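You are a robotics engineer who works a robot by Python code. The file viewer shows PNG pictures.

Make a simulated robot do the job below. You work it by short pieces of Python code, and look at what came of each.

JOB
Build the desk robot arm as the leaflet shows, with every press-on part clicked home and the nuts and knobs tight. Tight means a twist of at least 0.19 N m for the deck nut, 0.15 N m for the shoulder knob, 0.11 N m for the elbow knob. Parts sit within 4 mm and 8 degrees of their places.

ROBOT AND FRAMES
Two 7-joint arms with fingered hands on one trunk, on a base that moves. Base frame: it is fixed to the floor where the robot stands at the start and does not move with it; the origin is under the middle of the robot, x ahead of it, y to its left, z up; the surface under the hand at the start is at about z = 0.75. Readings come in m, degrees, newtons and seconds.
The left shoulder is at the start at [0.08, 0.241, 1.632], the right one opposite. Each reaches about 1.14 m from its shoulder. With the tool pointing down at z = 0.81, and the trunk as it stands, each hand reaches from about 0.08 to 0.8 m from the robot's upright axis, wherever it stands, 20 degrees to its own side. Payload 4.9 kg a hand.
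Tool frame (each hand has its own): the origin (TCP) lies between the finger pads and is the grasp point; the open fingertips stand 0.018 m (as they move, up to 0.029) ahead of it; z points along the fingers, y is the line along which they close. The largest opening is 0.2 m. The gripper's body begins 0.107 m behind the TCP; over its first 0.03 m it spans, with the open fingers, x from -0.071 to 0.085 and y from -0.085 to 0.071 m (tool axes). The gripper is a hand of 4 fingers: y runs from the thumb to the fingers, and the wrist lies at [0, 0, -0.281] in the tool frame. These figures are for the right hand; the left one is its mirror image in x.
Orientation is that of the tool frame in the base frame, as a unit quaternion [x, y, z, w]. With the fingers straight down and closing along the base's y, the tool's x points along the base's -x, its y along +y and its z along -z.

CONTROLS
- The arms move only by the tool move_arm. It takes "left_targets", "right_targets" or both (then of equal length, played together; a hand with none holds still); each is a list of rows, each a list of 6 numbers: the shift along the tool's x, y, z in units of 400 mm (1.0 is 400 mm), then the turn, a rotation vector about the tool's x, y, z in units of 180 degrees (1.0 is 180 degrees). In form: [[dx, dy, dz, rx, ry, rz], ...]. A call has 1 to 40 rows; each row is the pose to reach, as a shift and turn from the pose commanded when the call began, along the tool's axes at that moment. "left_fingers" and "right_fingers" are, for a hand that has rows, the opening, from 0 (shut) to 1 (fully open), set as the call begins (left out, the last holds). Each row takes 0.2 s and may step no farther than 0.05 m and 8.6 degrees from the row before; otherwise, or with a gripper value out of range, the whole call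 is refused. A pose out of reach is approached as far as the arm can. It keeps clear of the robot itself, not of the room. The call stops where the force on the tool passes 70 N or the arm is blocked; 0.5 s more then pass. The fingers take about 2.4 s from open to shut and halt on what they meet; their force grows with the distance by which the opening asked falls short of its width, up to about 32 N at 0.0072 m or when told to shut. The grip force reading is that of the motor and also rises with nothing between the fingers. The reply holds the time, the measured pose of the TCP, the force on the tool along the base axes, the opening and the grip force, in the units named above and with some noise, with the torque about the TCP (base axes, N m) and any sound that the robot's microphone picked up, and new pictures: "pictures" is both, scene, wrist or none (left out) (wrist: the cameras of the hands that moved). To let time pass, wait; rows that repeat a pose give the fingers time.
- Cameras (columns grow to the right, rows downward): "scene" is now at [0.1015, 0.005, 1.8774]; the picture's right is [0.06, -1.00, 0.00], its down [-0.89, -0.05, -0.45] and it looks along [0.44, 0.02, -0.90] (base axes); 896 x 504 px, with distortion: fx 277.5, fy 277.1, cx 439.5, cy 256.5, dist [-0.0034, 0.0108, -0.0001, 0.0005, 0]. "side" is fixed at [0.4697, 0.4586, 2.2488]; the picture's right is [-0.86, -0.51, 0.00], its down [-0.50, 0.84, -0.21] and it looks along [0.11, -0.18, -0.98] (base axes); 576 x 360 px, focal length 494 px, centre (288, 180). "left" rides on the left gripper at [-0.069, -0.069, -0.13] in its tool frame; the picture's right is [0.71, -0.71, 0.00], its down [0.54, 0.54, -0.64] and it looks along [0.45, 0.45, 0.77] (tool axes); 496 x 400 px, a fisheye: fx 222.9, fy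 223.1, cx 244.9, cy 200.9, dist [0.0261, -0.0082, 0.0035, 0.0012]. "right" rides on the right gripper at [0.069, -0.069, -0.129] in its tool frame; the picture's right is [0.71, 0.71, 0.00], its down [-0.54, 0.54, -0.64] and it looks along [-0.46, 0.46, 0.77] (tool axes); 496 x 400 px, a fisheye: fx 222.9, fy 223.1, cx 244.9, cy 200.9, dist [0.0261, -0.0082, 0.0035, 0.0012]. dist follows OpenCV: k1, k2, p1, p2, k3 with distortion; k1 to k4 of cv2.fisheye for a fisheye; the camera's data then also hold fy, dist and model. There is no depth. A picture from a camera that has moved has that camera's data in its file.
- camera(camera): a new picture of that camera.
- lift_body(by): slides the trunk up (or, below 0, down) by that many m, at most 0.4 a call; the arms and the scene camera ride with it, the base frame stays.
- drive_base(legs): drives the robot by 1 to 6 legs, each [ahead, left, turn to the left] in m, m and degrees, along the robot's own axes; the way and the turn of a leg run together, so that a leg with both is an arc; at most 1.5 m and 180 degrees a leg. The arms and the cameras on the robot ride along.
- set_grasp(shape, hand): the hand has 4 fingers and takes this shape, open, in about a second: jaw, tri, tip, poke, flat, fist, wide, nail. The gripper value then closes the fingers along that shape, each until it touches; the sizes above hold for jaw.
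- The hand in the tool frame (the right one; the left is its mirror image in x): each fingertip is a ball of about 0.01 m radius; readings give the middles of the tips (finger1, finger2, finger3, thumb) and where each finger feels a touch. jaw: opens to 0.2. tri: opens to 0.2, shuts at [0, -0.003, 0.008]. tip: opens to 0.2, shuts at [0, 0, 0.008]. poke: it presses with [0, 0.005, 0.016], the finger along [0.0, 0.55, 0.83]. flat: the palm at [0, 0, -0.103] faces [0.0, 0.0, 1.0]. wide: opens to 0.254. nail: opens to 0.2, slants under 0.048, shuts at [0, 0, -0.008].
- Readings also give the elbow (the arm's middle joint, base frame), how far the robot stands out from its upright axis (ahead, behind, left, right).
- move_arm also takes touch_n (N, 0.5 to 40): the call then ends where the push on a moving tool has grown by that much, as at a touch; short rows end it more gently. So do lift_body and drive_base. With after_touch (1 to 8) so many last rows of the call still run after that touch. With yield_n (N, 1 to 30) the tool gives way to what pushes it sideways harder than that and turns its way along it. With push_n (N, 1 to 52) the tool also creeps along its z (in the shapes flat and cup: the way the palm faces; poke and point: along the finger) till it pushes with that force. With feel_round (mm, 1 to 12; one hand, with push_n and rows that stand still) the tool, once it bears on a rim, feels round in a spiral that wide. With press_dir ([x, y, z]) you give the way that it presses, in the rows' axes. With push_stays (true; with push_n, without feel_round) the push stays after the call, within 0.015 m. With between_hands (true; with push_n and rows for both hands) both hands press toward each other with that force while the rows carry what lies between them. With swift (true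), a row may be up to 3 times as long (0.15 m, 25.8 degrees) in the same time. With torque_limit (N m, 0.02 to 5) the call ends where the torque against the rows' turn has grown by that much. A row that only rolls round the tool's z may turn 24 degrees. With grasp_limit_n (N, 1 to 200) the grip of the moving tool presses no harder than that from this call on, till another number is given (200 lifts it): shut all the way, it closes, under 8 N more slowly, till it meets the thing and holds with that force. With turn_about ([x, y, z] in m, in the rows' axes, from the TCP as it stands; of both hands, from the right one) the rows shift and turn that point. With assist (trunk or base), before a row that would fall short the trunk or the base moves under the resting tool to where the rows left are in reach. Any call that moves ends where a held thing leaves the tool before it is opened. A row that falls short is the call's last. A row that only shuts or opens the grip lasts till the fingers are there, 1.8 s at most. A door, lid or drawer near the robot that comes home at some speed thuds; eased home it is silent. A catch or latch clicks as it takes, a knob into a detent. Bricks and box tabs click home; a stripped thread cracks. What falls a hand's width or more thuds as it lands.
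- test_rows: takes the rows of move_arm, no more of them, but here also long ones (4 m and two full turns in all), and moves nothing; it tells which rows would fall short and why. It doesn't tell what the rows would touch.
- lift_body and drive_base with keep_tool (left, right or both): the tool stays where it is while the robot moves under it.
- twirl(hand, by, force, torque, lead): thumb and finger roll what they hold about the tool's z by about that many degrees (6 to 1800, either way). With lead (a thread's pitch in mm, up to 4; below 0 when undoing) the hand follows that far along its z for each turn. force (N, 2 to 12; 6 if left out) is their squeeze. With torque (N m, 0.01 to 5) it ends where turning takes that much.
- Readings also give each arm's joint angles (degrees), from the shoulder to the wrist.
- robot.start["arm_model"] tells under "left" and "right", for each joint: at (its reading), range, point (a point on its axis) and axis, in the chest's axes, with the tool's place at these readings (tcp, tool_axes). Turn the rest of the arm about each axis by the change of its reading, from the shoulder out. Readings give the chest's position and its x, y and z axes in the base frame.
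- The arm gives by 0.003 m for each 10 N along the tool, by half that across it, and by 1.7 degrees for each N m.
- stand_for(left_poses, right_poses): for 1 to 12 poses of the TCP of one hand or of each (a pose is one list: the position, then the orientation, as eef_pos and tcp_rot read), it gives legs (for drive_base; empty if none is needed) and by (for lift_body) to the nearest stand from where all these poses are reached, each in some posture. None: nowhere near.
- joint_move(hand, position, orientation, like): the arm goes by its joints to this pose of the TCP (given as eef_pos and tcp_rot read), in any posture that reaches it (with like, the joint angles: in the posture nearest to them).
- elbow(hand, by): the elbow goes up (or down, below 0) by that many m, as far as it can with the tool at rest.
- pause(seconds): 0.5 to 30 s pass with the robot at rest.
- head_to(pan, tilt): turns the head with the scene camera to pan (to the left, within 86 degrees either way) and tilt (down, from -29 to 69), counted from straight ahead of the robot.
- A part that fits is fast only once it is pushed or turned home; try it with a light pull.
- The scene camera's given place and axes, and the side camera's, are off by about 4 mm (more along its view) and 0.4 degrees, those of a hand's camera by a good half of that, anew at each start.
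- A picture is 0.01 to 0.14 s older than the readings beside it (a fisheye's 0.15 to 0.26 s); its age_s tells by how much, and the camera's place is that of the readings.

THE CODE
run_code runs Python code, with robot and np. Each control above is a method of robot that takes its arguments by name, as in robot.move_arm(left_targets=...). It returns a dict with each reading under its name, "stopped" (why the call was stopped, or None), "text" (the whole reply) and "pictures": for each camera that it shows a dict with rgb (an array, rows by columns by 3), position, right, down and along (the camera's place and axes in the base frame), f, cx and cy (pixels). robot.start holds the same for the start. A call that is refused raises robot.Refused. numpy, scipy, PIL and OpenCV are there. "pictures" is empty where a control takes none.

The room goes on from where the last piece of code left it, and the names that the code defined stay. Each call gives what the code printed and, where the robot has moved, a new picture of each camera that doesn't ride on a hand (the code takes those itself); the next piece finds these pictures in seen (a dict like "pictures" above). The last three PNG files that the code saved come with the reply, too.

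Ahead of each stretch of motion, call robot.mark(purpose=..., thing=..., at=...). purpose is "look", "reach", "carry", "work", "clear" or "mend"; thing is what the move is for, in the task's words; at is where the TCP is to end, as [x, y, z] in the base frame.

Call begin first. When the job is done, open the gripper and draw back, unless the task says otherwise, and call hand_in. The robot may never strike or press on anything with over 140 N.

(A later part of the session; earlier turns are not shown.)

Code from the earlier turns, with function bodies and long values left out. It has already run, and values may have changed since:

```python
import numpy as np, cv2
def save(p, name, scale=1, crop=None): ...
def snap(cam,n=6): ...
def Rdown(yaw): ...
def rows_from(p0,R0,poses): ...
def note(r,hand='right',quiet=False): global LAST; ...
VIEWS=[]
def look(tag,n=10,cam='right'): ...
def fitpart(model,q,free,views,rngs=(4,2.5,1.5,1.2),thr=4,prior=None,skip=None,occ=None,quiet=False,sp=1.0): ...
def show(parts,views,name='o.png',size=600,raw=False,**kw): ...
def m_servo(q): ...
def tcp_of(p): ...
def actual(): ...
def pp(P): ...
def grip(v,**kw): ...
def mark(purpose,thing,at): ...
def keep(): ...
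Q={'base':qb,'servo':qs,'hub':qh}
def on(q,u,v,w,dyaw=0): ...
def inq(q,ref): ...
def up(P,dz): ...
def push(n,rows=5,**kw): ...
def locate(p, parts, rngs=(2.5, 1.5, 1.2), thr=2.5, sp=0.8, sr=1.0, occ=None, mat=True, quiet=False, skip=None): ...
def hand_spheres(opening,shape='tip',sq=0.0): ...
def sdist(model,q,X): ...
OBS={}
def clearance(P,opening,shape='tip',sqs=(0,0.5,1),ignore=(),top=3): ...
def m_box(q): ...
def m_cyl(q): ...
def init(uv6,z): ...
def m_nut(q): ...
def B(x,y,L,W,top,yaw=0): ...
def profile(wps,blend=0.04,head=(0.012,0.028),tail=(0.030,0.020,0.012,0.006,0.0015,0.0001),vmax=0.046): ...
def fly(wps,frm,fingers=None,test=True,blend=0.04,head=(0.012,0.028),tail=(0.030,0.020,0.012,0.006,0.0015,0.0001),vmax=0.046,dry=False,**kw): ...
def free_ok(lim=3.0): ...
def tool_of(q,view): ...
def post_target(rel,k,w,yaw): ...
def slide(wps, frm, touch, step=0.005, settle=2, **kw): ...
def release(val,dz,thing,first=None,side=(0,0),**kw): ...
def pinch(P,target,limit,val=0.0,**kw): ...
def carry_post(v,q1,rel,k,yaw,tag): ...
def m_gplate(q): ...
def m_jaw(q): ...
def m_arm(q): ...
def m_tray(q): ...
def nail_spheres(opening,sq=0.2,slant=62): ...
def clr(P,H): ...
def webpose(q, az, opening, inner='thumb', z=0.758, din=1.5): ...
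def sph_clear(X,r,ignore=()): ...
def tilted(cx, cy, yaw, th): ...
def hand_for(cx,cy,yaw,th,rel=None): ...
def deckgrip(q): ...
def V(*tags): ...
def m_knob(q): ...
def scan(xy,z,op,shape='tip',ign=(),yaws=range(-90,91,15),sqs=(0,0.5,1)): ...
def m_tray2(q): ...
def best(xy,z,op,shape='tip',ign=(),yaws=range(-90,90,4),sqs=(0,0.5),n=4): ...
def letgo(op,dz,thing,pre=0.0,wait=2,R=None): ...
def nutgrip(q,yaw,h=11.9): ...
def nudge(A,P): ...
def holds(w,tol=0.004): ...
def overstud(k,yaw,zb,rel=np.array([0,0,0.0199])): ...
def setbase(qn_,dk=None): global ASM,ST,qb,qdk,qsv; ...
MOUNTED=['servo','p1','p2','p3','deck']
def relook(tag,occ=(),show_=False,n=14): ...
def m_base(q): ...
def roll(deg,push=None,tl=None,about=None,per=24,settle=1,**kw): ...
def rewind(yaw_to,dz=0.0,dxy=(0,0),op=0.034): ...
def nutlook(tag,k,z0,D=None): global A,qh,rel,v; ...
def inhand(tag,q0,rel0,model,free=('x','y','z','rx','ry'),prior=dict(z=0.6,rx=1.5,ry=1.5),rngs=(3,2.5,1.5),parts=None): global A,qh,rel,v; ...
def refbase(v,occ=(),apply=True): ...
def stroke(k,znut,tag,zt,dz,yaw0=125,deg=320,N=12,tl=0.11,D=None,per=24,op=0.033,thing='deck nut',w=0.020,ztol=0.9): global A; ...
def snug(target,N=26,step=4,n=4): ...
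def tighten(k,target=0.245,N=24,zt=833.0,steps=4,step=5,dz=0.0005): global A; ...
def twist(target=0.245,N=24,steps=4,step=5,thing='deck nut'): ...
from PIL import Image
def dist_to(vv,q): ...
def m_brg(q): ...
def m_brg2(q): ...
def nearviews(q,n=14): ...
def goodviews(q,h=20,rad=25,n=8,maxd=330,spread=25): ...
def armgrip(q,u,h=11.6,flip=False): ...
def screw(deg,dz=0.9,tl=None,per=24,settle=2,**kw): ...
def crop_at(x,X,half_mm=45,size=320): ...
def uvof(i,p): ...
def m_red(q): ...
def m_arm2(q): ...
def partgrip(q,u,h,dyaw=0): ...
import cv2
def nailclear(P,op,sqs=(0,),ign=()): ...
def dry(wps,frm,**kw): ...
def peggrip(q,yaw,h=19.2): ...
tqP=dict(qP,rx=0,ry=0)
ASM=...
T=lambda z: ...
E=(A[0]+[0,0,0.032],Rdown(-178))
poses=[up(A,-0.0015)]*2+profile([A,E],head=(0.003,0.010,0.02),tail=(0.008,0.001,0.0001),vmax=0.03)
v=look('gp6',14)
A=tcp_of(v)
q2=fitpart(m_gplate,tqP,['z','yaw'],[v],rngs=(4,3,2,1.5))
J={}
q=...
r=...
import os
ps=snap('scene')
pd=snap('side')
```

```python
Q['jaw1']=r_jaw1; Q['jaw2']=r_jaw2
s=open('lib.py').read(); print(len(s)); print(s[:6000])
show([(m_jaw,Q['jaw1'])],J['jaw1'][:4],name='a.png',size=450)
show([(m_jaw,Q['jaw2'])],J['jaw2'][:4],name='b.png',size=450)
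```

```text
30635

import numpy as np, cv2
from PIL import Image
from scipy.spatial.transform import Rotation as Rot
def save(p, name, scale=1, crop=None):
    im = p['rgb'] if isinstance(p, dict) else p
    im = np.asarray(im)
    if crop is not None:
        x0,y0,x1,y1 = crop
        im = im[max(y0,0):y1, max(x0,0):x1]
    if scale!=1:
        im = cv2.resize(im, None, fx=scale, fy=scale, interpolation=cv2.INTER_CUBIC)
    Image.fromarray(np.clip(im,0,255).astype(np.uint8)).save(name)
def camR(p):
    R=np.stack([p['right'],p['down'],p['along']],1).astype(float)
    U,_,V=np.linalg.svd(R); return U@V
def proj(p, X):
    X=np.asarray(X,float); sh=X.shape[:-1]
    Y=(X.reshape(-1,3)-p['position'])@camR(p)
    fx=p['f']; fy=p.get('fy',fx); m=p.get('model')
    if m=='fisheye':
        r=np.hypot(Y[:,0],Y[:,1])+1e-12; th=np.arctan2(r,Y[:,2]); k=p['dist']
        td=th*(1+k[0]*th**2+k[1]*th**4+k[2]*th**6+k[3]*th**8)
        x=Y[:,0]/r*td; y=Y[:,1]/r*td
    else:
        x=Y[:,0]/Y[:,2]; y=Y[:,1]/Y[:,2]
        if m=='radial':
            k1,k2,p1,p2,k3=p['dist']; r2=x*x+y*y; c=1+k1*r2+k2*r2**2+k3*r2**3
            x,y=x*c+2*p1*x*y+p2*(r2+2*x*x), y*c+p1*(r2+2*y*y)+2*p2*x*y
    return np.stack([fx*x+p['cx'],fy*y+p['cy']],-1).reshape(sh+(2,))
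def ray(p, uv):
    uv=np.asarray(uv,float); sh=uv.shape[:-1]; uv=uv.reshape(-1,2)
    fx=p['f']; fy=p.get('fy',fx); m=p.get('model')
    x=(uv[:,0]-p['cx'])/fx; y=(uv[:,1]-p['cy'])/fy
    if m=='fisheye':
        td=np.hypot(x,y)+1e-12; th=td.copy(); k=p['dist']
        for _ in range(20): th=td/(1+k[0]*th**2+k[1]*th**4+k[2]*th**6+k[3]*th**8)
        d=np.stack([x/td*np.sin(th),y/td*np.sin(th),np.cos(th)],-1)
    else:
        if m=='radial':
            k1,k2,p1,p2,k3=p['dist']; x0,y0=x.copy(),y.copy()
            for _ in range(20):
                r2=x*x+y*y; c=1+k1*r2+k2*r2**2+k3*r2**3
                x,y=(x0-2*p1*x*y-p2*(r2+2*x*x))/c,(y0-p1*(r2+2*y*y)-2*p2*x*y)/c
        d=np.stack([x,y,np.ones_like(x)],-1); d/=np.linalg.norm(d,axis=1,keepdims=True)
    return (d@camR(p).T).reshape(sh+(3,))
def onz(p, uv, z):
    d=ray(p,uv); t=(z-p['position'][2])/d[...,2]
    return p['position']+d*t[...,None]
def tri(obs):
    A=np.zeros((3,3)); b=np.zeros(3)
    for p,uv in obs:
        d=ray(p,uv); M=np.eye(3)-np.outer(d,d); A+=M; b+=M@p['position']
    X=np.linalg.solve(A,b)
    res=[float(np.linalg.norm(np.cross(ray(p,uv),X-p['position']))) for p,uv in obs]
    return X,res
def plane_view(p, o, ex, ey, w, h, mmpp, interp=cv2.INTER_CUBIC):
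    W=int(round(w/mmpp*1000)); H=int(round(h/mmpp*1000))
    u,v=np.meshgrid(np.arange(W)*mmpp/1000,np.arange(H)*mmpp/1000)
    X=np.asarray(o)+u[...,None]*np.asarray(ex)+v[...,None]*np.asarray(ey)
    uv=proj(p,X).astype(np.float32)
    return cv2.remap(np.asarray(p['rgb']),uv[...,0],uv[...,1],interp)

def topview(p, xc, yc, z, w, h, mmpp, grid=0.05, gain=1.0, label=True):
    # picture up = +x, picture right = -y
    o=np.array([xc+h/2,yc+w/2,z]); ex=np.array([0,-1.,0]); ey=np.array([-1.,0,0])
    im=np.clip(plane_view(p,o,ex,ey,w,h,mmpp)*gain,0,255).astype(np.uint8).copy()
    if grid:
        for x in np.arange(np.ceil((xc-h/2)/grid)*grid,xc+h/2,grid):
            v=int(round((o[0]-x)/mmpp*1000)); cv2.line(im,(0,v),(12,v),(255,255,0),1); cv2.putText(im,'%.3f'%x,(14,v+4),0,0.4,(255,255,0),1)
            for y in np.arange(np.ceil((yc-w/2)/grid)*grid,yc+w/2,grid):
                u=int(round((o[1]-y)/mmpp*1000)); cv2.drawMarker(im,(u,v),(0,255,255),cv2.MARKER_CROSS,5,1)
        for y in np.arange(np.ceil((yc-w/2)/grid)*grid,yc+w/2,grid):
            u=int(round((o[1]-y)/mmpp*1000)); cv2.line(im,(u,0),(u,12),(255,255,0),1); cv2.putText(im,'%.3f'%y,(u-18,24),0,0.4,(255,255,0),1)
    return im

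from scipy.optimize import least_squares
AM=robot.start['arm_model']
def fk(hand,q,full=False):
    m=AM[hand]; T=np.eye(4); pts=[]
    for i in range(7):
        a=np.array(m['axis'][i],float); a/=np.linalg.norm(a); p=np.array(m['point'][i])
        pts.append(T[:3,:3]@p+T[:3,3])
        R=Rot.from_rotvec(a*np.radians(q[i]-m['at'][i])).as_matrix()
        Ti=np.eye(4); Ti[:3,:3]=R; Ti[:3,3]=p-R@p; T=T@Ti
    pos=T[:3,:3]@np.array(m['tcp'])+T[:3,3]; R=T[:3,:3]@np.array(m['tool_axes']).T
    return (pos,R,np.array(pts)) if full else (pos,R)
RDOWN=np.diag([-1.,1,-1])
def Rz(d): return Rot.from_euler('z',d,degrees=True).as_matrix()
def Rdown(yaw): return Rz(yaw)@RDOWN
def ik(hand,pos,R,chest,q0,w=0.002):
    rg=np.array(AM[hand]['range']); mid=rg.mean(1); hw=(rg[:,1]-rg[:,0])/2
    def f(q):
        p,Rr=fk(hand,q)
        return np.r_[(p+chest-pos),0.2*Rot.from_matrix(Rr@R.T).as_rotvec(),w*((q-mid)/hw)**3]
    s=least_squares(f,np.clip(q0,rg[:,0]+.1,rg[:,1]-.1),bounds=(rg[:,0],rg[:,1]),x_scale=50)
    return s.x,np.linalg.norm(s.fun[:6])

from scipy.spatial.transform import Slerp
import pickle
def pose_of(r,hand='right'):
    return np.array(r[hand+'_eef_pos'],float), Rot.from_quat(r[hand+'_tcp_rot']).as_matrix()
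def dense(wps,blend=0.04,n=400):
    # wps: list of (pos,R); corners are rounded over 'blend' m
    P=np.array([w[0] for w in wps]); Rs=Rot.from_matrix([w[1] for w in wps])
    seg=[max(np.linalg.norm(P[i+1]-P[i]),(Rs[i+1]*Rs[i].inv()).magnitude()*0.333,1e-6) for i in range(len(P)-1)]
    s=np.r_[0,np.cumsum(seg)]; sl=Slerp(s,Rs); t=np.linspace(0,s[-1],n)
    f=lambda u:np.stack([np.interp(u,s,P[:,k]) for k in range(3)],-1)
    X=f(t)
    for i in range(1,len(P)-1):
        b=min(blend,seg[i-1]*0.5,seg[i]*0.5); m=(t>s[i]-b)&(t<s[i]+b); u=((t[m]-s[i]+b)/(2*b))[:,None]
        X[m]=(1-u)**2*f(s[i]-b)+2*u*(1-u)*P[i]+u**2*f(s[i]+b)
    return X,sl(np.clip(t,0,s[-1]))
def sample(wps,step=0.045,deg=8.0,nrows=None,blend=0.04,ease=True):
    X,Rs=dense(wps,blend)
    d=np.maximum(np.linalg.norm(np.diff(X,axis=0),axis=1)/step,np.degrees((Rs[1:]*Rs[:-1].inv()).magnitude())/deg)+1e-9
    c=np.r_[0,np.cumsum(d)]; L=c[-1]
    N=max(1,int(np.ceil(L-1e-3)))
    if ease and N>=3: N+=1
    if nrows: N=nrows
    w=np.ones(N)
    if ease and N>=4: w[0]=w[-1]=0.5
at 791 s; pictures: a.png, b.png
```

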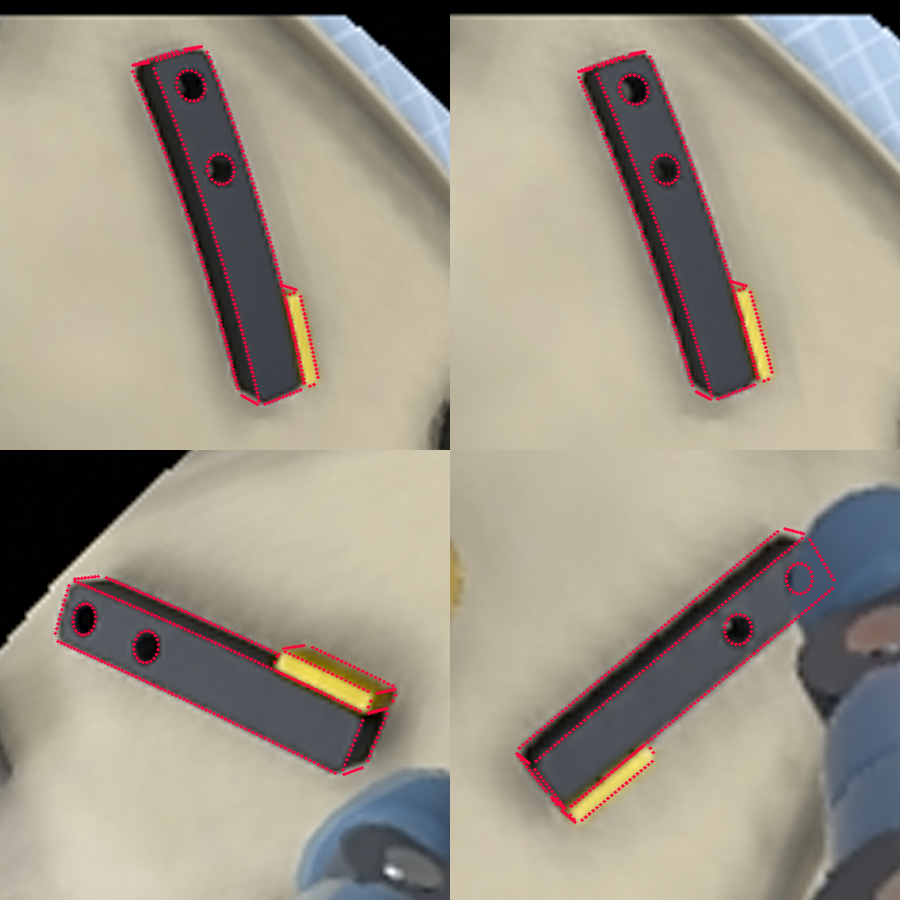

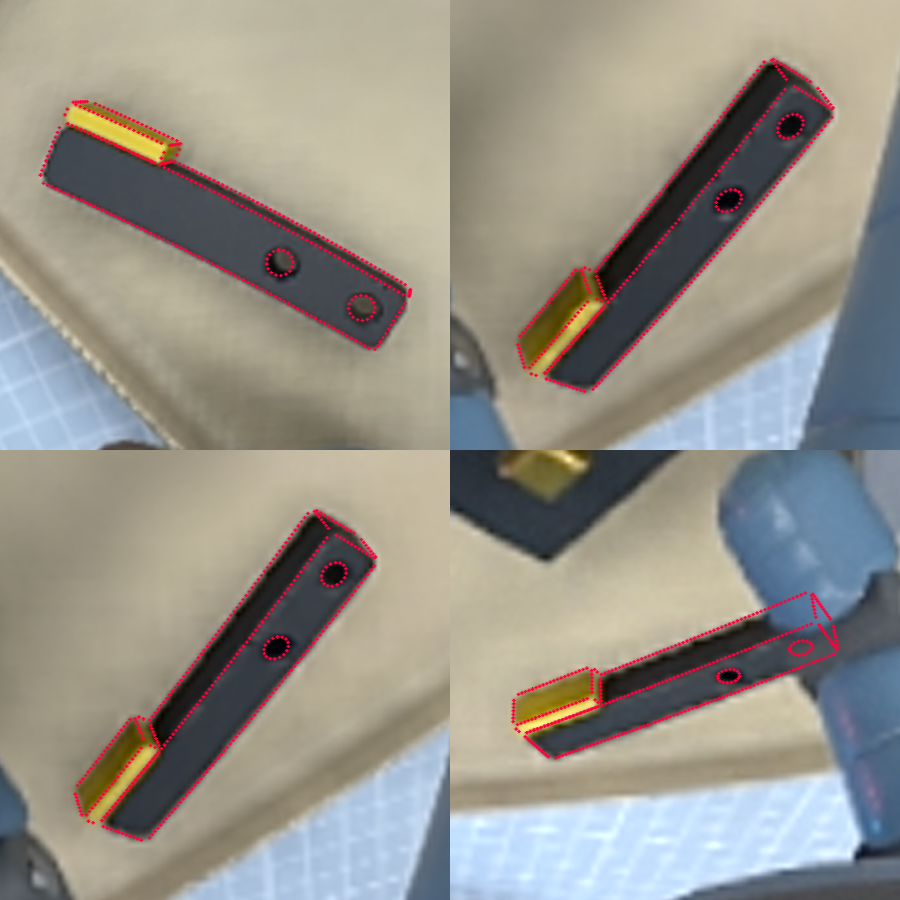

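```python
nv=[v for v in VIEWS if v.get('read',{}).get('right_shape')=='nail']
for v in nv:
    r=v['read']; print(v['tag'],r['t'],r['right_eef_pos'],r['right_opening'],r['right_grip_force'],r['right_fingertips'],r.get('right_touch'))
for k in ['deck','n1','long','short','hub','brg','knobS','knobE','gplate']:
    print(k,{a:round(b,1) for a,b in Q[k].items() if isinstance(b,(int,float))})
print([v['tag'] for v in VIEWS])
print(os.listdir('pics')[:20],len(os.listdir('pics')))
```

```text
deck4 127.5 [0.7481, 0.0063, 0.8646] 0.1946 0.0 [[0.1412, 0.0008, -0.0096], [0.0006, 0.1085, 0.0077], [-0.1389, -0.0001, -0.0073], [-0.0001, -0.11, 0.0071]] None
deck5 131.4 [0.7813, -0.0086, 0.7828] 0.0479 0.1 [[0.1467, 0.0007, -0.0126], [-0.0003, 0.0332, -0.0081], [-0.1462, -0.0005, -0.0134], [0.0001, -0.0338, -0.0079]] None
deck6 134.0 [0.7784, -0.0085, 0.7564] 0.0479 0.1 [[0.1467, 0.0007, -0.0126], [-0.0003, 0.0332, -0.0081], [-0.1462, -0.0005, -0.0134], [0.0005, -0.0326, -0.0078]] None
deck7 135.3 [0.7769, -0.01, 0.7561] 0.0352 4.9 [[0.1374, -0.0003, -0.0064], [-0.0004, 0.0255, -0.0084], [-0.136, 0.0005, -0.0059], [0.0, -0.0292, -0.0081]] [[0.1386, -0.0001, 0.0022], [-0.0002, 0.0198, -0.006], [-0.1364, -0.0006, 0.003], [-0.0005, -0.0212, 0.0007]]
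deck8 137.0 [0.7761, -0.0085, 0.7721] 0.0247 0.0 [[0.1449, 0.0001, -0.0127], [0.0, 0.0213, -0.0085], [-0.1453, 0.0001, -0.0136], [0.0001, -0.0228, -0.0081]] None
deck9 137.0 [0.7761, -0.0085, 0.7721] 0.0247 0.0 [[0.1449, 0.0001, -0.0127], [0.0, 0.0213, -0.0085], [-0.1453, 0.0001, -0.0136], [0.0001, -0.0228, -0.0081]] None
deck10 138.6 [0.774, -0.0103, 0.7709] 0.0474 0.1 [[0.1449, 0.0001, -0.0127], [0.0001, 0.0329, -0.0083], [-0.1465, -0.0002, -0.0124], [0.0, -0.0328, -0.0078]] None
deck11 140.7 [0.7744, -0.0097, 0.7571] 0.0473 0.1 [[0.1449, 0.0001, -0.0127], [0.0001, 0.0329, -0.0083], [-0.1465, -0.0002, -0.0124], [0.0, -0.0328, -0.0078]] [None, None, None, [0.0001, -0.0558, -0.005]]
deck12 142.4 [0.7745, -0.0099, 0.757] 0.0406 0.0 [[0.1457, 0.0001, -0.0141], [0.0, 0.0305, -0.0086], [-0.1457, 0.0003, -0.0136], [-0.0006, -0.03, -0.0082]] [None, None, None, [0.0003, -0.0554, -0.0045]]
deck13 143.6 [0.774, -0.011, 0.7575] 0.0354 8.1 [[0.1358, -0.0001, -0.0053], [-0.0001, 0.0274, -0.009], [-0.1354, 0.0002, -0.0059], [0.0002, -0.0277, -0.0081]] [[0.1362, -0.0007, 0.0035], [0.0003, 0.0198, -0.0056], [-0.1357, -0.0001, 0.0031], [0.0008, -0.0218, 0.0016]]
deck14 145.8 [0.7672, -0.0089, 0.7886] 0.0347 8.4 [[0.1175, 0.0, 0.0059], [0.0, 0.0268, -0.0078], [-0.1161, 0.0003, 0.0054], [0.0, -0.0278, -0.0063]] [None, [0.0001, 0.0194, -0.0043], None, [-0.0001, -0.0204, 0.002]]
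deck15 147.9 [0.8257, 0.0125, 0.7722] 0.0344 7.7 [[0.1162, -0.0001, 0.0056], [0.0, 0.0268, -0.0078], [-0.1161, 0.0003, 0.0054], [-0.001, -0.0259, -0.0079]] [None, [-0.0007, 0.0204, 0.0002], None, [-0.0001, -0.0207, 0.0012]]
deck {'x': np.float64(585.6), 'y': np.float64(442.2), 'z': np.float64(806.6), 'yaw': 85.9, 'bx': 4.3, 'L': 110.9, 'W': 105.9, 'r': 14.5, 'T': 7.4, 'D': 43.8, 'rd': 3.2, 'd': 25.0, 'hd': 7.3, 's1': 46, 's2': -36, 's3': 39, 'rx': 0, 'ry': 0}
n1 {'D': 24.0, 'H': 14.0, 'hn': 4.0, 'dn': 12, 'd': 7.3, 'z': np.float64(813.0), 'yaw': 85.9, 'x': np.float64(588.9), 'y': np.float64(488.5), 'rx': 0, 'ry': 0}
long {'x': 585.2, 'y': 442.2, 'z': 856.7, 'yaw': -93.2, 'L': 100.1, 'r': 19.6, 'H': 15.8, 'sq': 17.4, 'pu': 91.2, 'pl': 41.2, 'pw': 21.0, 'pd': 13.0, 'rx': 0, 'ry': 0}
short {'x': 579.0, 'y': 342.3, 'z': 897.4, 'yaw': 177.0, 'L': 65.4, 'r': 17.1, 'H': 12.7, 'sq': 12.6, 'pu': 57.4, 'pl': 30.9, 'pw': 17.0, 'pd': 10.7, 'rx': 0, 'ry': 0}
hub {'x': 585.3, 'y': 442.3, 'z': 806.6, 'yaw': -4.1, 'd0': 23, 'h0': 17.5, 'd1': 41.3, 'h1': 7.1, 'd2': 35.8, 'h2': 25.4, 'sq': 15.9, 'h3': 14.6, 'd4': 5.8, 'h4': 11.7, 'rx': 0, 'ry': 0}
brg {'x': np.float64(585.6), 'y': np.float64(442.2), 'z': 810.3, 'yaw': np.float64(-72.3), 'D': 40.9, 'd': 25.3, 'H': 13.3, 'r1': 30.0, 'r2': 36.4, 'rx': 0, 'ry': 0}
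knobS {'D': 33.2, 'H': 13.9, 'hn': 4.9, 'dn': 12, 'd': 8.7, 'yaw': 0, 'z': 872.4, 'x': 585.3, 'y': 442.3, 'rx': 0, 'ry': 0}
knobE {'D': 25.4, 'H': 13.8, 'hn': 4.8, 'dn': 12, 'd': 6.6, 'yaw': 0, 'z': 910.6, 'x': 579.9, 'y': 342.1, 'rx': 0, 'ry': 0}
gplate {'x': 513.8, 'y': 345.8, 'z': 929.2, 'yaw': 268.2, 'T': 7.8, 'L': 65.2, 'W': 53.5, 'us': 18.7, 'r': 12.1, 'sq': 8.0, 'pu': 31.7, 'pw': 7.2, 'ph': 18.4, 'nd': 3.2, 'nh': 9.0, 'n1': 22.8, 'n2': 40.9, 'nv': 19.1, 'rx': 0, 'ry': 0}
['start', 'drive', 'leafA', 'leaf', 'base0', 'base0tip', 'servo0', 'servo0s', 'servo_g', 'servo_g2', 'm1', 'servo1', 'servo2', 'servo_g3', 'servo_h', 'servo_i', 'servo_i2', 'servo_i3', 'servo_i4', 'servo_done', 'postC0', 'postC1', 'postC2', 'postC3', 'p1done', 'postB0', 'postB1', 'postB2', 'p2done', 'postA0', 'postA1', 'postA2', 'postA3', 'p3done', 'deck0', 'deck1', 'deck2', 'deck3', 'deck4', 'deck5', 'deck6', 'deck7', 'deck8', 'deck9', 'deck10', 'deck11', 'deck12', 'deck13', 'deck14', 'deck15', 'deck16', 'deck17', 'deck18', 'deck19', 'deck20', 'deck21', 'deck22', 'deck23', 'deck24', 'deck25', 'deck26', 'deck27', 'deck28', 'deck29', 'deck30', 'nutC0', 'nutC1', 'nutC2', 'nutC3', 'nutC4', 'nutC5', 'nutC6', 'nutC7', 'nutC8', 'nutC9', 'nutC10', 'nutC11', 'nutC12', 'nutC13', 'nutC14', 'nutC15', 'nutC16', 'nutC17', 'nutC18', 'nutC19', 'nutA0', 'nutA1', 'nutA2', 'nutA3', 'nutA4a', 'nutA4b', 'nutA5a', 'nutA5b', 'nutA6a', 'nutA6b', 'nutA7a', 'nutA7b', 'nutA8', 'nutA9', 'nutA10', 'nutA11', 'nutA12', 'nutB0', 'nutB1', 'nutB2', 'nutB3', 'nutB4', 'nutB5', 'nutB6', 'nutB7', 'nutB8a', 'nutB8b', 'nutB9a', 'nutB9b', 'nutB10a', 'nutB10b', 'nutB11a', 'nutB11b', 'nutB12', 'nutB13', 'nutB14', 'nutB15', 'nutB16', 'nutB17', 'brg0', 'brg1', 'brg2', 'brg3', 'brg4', 'brg5', 'brg6', 'hub0', 'hub1', 'hub2', 'hub3', 'hub4', 'hub5',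 'hub6', 'long0', 'long1', 'long2', 'long3', 'long4', 'long5', 'ks0', 'ks1', 'ks2', 'ks3', 'ks4', 'ks5a', 'ks5b', 'ks6a', 'ks6b', 'ks7a', 'ks7b', 'ks8a', 'ks8b', 'ks9', 'red0', 'red1', 'red2', 'red3', 'red4', 'red5', 'red6', 'red7', 'red8', 'red9', 'short0', 'short1', 'short2', 'short3', 'short4', 'short5', 'short6', 'short7', 'short8', 'short9', 'ke0', 'ke1', 'ke2', 'ke3', 'ke4', 'ke5a', 'ke5b', 'ke6a', 'ke6b', 'ke7a', 'ke7b', 'ke8a', 'ke8b', 'ke9', 'ke10', 'ke11', 'gr0', 'gr1', 'gr2', 'gr3', 'gr4', 'gr5', 'gr6', 'gp0', 'gp1', 'gp2', 'gp3', 'gp4', 'gp5', 'gp6']
['2211_right.json', '213_right.png', '2163_right.json', '738_right.png', '1644_right.json', '294_right.json', '2458_right.png', '1630_right.json', '147_right.json', '3280_right.json', '222_right.json', '136_right.png', '1172_right.json', '1838_right.png', '1113_right.json', '3056_right.png', '459_right.png', '3472_right.json', '2749_right.png', '1183_right.png'] 6654
at 791 s; pictures: none, as the robot has not moved
```

```python
ims=[]
for t in ['deck5','deck8','deck13','deck14']:
    v=V(t)[0]; im=np.clip((np.clip(v['rgb']*1.5/255,0,1)**0.8)*255,0,255)[100:300,100:400]
    ims.append(cv2.resize(im.astype(np.float32),None,fx=2.5,fy=2.5,interpolation=cv2.INTER_CUBIC))
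save(np.vstack([np.hstack(ims[:2]),np.hstack(ims[2:])]),'a.png')
for t in ['leafA','leaf']:
    v=V(t)[0]; print(t,v['position'],v['along'],v['rgb'].shape)
print({k:OBS[k][1] for k in OBS if k.startswith('leaf')})
v=V('leaf')[0]; save(np.clip(v['rgb']*1.3,0,255),'b.png',3)
```

```text
leafA [0.694  0.4556 1.1779] [ 0.9887  0.0011 -0.1496] (400, 496, 3)
leaf [0.6939 0.4551 0.9742] [ 0.989   0.0015 -0.1481] (400, 496, 3)
{'leaf1': {'x': 940, 'y': 535, 'z': 750, 'yaw': 0, 'L': 230, 'W': 430, 'H': 20, 'reach': 600}, 'leaf2': {'x': 950, 'y': 535, 'z': 750, 'yaw': 0, 'L': 225, 'W': 430, 'H': 45, 'reach': 600}, 'leaf3': {'x': 960, 'y': 535, 'z': 750, 'yaw': 0, 'L': 210, 'W': 430, 'H': 70, 'reach': 600}, 'leaf4': {'x': 975, 'y': 535, 'z': 750, 'yaw': 0, 'L': 200, 'W': 430, 'H': 110, 'reach': 600}, 'leaf5': {'x': 990, 'y': 535, 'z': 750, 'yaw': 0, 'L': 170, 'W': 430, 'H': 160, 'reach': 600}, 'leaf6': {'x': 1010, 'y': 535, 'z': 750, 'yaw': 0, 'L': 140, 'W': 430, 'H': 260, 'reach': 600}}
at 791 s; pictures: a.png, b.png
```

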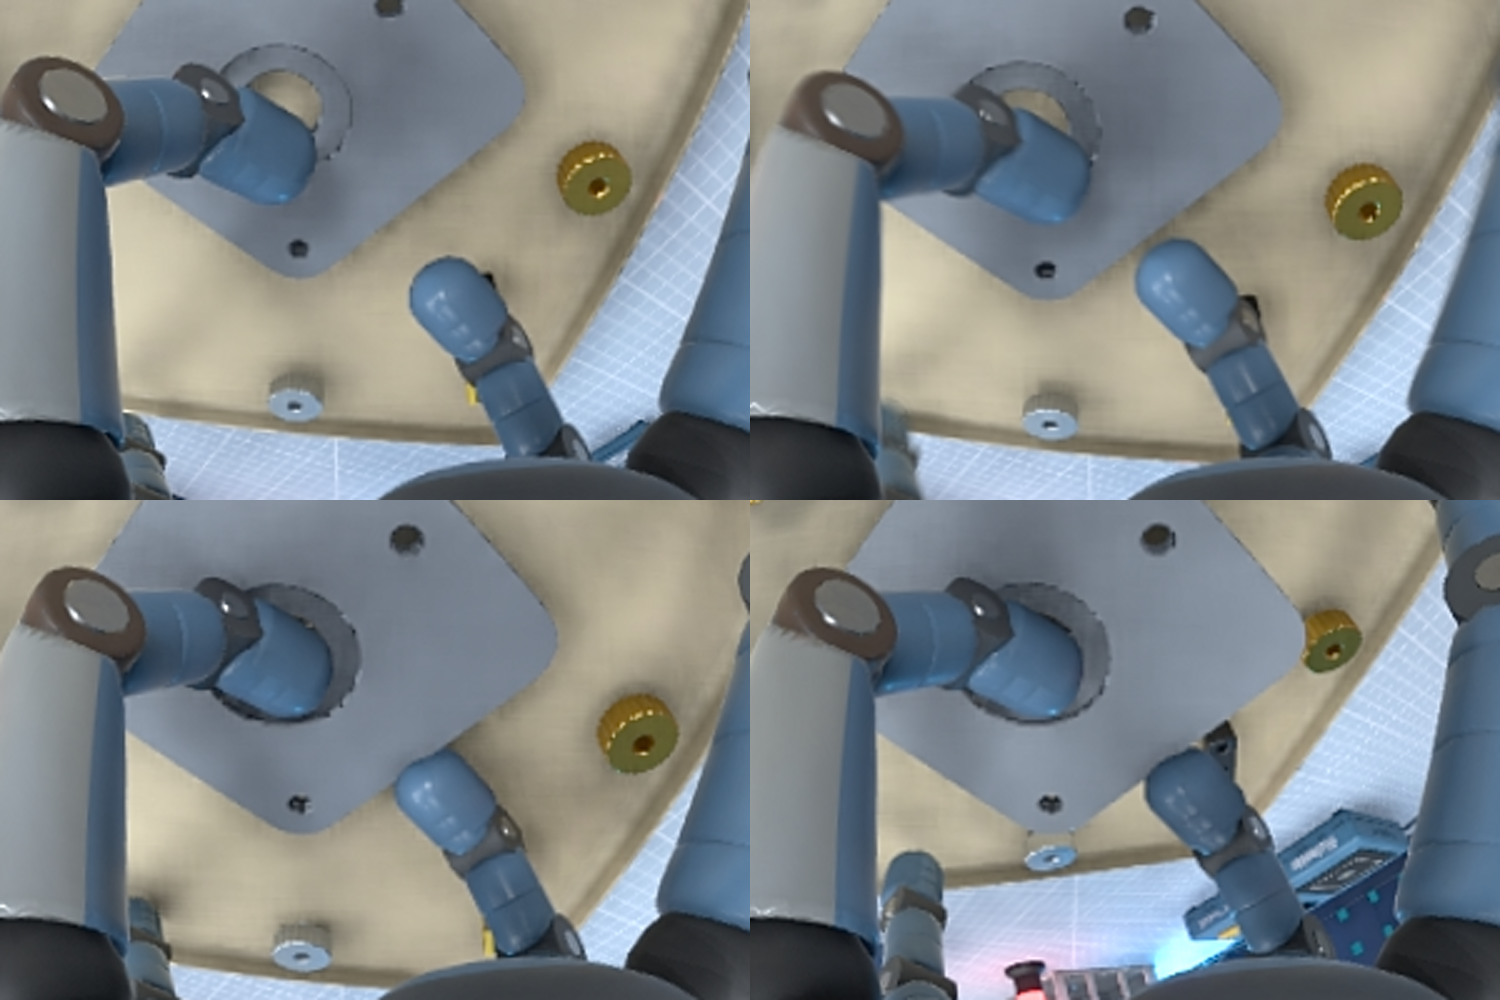

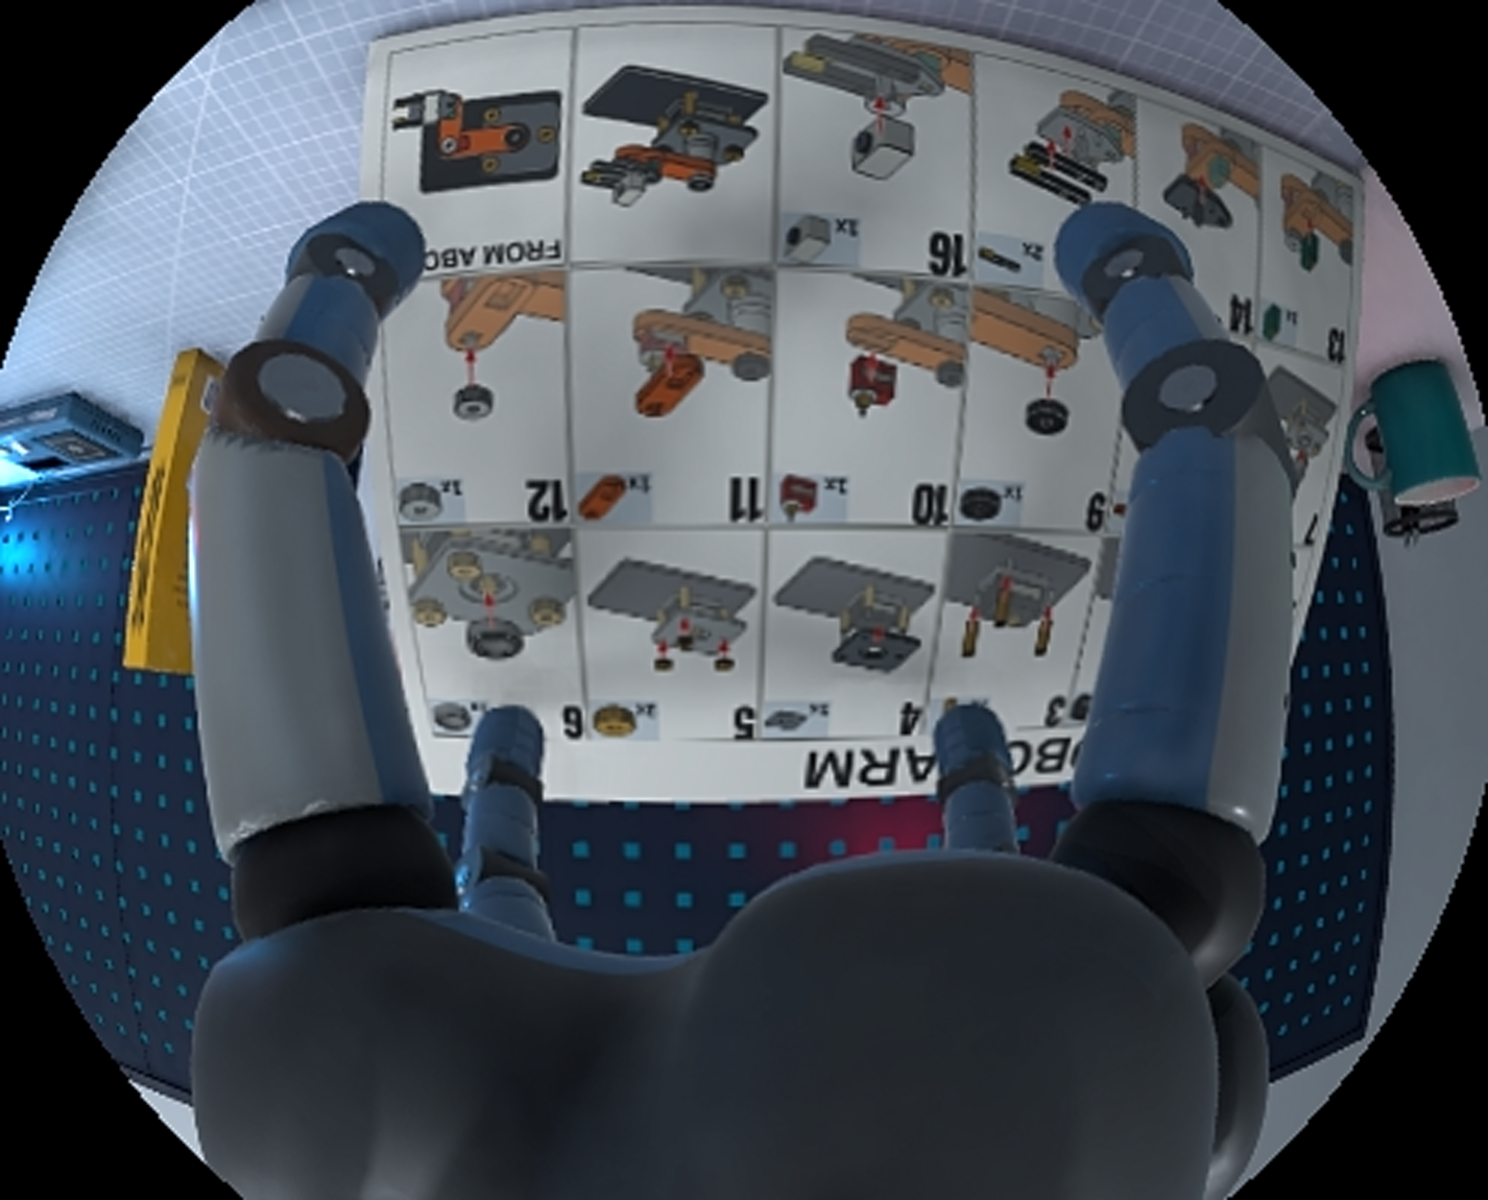

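```python
v=V('leaf')[0]; im=np.clip(v['rgb']*1.5,0,255)[0:95,120:390][::-1,::-1].astype(np.float32)
save(cv2.resize(im,None,fx=6.5,fy=6.5,interpolation=cv2.INTER_LANCZOS4),'a.png')
# nail touches in tool frame
for t in ['deck7','deck11','deck13','deck14','deck15']:
    r=V(t)[0]['read']; f=np.array(r['right_fingertips']); 
    print(t,[None if c is None else np.round((np.array(c)-f[i])*1e3,1).tolist() for i,c in enumerate(r['right_touch'])])
for t in ['deck16','deck17','deck18','deck19','deck20','deck21','deck22','short2','short3','short4','short5','short6']:
    r=V(t)[0]['read']; f=np.array(r['right_fingertips']); 
    print(t,r['right_shape'],r['right_eef_pos'],r['right_opening'],r['right_grip_force'],[None if c is None else np.round((np.array(c)-f[i])*1e3,1).tolist() for i,c in enumerate(r.get('right_touch') or [])])
```

```text
deck7 [[1.2, 0.2, 8.6], [0.2, -5.7, 2.4], [-0.4, -1.1, 8.9], [-0.5, 8.0, 8.8]]
deck11 [None, None, None, [0.1, -23.0, 2.8]]
deck13 [[0.4, -0.6, 8.8], [0.4, -7.6, 3.4], [-0.3, -0.3, 9.0], [0.6, 5.9, 9.7]]
deck14 [None, [0.1, -7.4, 3.5], None, [-0.1, 7.4, 8.3]]
deck15 [None, [-0.7, -6.4, 8.0], None, [0.9, 5.2, 9.1]]
deck16 jaw [0.7975, 0.0311, 0.8115] 0.1917 0.1 []
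deck17 jaw [0.7932, 0.0302, 0.7937] 0.1219 0.0 []
deck18 jaw [0.7938, 0.031, 0.7753] 0.1217 0.1 []
deck19 jaw [0.7933, 0.0307, 0.7757] 0.1038 1.9 [[-8.8, 0.2, -0.1], [1.4, -6.1, -6.3], [8.3, -0.1, 0.5], [0.0, 6.7, 4.8]]
deck20 jaw [0.7933, 0.0307, 0.7757] 0.1038 1.9 [[-8.8, 0.2, -0.1], [1.4, -6.1, -6.3], [8.3, -0.1, 0.5], [0.0, 6.7, 4.8]]
deck21 tip [0.7945, 0.0297, 0.8169] 0.1972 0.1 []
deck22 tip [0.795, 0.0299, 0.7914] 0.1238 0.1 []
short2 tip [0.5536, -0.1575, 0.79] 0.0312 12.0 [None, [0.5, -7.9, 0.4], None, [0.0, 6.9, -0.3]]
short3 tip [0.5744, 0.3421, 0.9449] 0.0312 11.8 [None, [1.2, -7.9, 0.0], None, [0.0, 6.8, 0.2]]
short4 tip [0.5732, 0.3398, 0.9276] 0.0297 12.2 [None, [-0.4, -7.8, -0.3], None, [-0.1, 6.2, 0.8]]
short5 tip [0.5725, 0.3434, 0.9271] 0.0302 12.3 [None, [-0.9, -7.2, -0.2], None, [-0.1, 5.5, -1.0]]
short6 tip [0.5711, 0.3423, 0.9138] 0.0298 11.9 [None, [0.3, -6.5, 0.7], None, [-0.1, 6.0, -0.6]]
at 791 s; pictures: a.png
```

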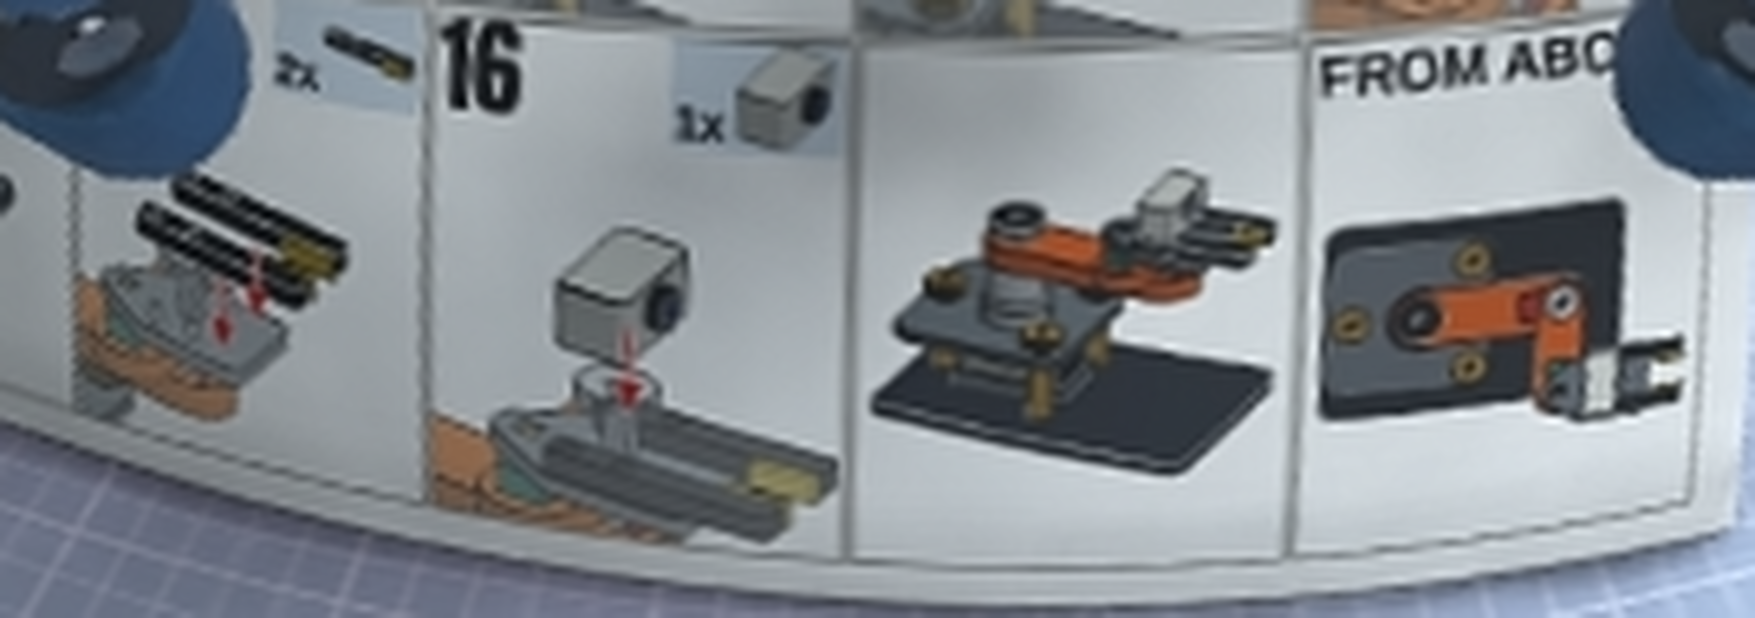

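```python
print(OBS['tray'][1]); print(OBS['cam'][1])
for k in ['jaw1','jaw2']:
    Q[k].update(H=9.2,W=12.7,L0=6.6,L1=70.0,h2=18.0,hd=5.3); OBS[k]=(m_jaw,Q[k])
OBS['gplate']=(m_gplate,Q['gplate'])
print({k:(round(OBS[k][1]['x']),round(OBS[k][1]['y']),round(OBS[k][1]['z'])) for k in OBS})
for k in ['jaw1','jaw2']:
    for u in (26,31,36):
        X=on(Q[k],u,0,0); P=(np.array([X['x'],X['y'],756.1])/1e3,Rdown(Q[k]['yaw']))
        try: print(k,u,np.round(P[0]*1e3,1),nailclear(P,0.023,sqs=(0,),ign=(k,)),nailclear(P,0.013,sqs=(0.3,),ign=(k,)))
        except Exception as e: print(e)
print(pp(partgrip(Q['jaw1'],31,11.6)))
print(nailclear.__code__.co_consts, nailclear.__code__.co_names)
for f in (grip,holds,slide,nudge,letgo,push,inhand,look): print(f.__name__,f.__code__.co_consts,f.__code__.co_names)
```

```text
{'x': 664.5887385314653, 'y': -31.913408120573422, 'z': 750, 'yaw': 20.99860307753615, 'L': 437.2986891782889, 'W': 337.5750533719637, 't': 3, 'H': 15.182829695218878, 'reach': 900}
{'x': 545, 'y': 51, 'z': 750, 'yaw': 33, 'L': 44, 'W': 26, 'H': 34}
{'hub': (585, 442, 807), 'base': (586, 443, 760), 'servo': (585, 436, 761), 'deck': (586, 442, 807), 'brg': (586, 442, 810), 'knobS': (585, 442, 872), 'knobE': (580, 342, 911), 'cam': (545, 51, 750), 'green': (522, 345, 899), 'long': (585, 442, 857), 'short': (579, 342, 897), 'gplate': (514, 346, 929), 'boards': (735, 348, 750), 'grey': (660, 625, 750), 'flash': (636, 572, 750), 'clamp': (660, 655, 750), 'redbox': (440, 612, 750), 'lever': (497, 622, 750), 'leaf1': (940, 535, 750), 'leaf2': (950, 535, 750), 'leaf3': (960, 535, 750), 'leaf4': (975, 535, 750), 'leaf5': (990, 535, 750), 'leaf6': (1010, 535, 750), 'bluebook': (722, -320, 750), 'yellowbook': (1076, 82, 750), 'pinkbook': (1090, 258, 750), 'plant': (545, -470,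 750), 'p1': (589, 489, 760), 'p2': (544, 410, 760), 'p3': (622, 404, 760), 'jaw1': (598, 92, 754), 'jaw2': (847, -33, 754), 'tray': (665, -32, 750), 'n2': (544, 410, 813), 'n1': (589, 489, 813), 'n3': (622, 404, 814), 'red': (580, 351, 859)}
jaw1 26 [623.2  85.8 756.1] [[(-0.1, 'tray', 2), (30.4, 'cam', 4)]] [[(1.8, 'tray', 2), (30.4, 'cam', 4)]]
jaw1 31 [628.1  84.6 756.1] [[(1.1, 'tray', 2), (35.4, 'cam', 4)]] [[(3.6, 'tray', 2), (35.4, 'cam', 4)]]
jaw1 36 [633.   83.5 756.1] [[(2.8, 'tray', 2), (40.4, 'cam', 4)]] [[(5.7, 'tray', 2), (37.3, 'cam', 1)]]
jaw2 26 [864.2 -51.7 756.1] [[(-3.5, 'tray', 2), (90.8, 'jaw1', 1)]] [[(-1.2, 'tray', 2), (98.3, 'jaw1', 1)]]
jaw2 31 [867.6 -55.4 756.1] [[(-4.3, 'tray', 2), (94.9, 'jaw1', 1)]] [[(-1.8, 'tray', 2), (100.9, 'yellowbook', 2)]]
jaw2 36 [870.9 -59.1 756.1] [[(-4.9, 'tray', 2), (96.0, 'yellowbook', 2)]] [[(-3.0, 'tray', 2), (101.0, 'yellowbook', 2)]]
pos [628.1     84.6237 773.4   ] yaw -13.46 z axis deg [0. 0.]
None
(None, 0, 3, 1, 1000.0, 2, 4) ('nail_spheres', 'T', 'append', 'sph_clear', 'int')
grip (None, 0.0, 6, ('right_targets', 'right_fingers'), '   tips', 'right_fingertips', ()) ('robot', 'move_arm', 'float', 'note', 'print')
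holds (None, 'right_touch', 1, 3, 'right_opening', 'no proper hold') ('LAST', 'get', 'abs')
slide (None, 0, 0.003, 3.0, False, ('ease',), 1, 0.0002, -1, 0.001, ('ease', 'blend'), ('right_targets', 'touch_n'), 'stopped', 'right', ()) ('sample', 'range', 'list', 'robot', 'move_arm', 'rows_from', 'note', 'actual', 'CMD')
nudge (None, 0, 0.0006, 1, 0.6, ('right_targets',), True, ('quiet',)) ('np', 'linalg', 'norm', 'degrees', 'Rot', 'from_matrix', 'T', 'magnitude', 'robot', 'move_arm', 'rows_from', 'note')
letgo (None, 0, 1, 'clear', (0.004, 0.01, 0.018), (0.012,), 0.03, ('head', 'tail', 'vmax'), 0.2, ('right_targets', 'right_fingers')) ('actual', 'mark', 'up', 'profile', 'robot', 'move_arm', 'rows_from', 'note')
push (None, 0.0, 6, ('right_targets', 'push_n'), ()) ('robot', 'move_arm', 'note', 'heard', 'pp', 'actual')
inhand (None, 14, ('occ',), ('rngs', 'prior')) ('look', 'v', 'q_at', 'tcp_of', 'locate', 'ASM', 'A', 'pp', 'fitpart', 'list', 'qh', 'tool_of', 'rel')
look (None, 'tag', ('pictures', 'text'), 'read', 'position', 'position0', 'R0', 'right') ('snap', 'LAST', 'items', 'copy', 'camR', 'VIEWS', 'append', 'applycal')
at 791 s; pictures: none, as the robot has not moved
```

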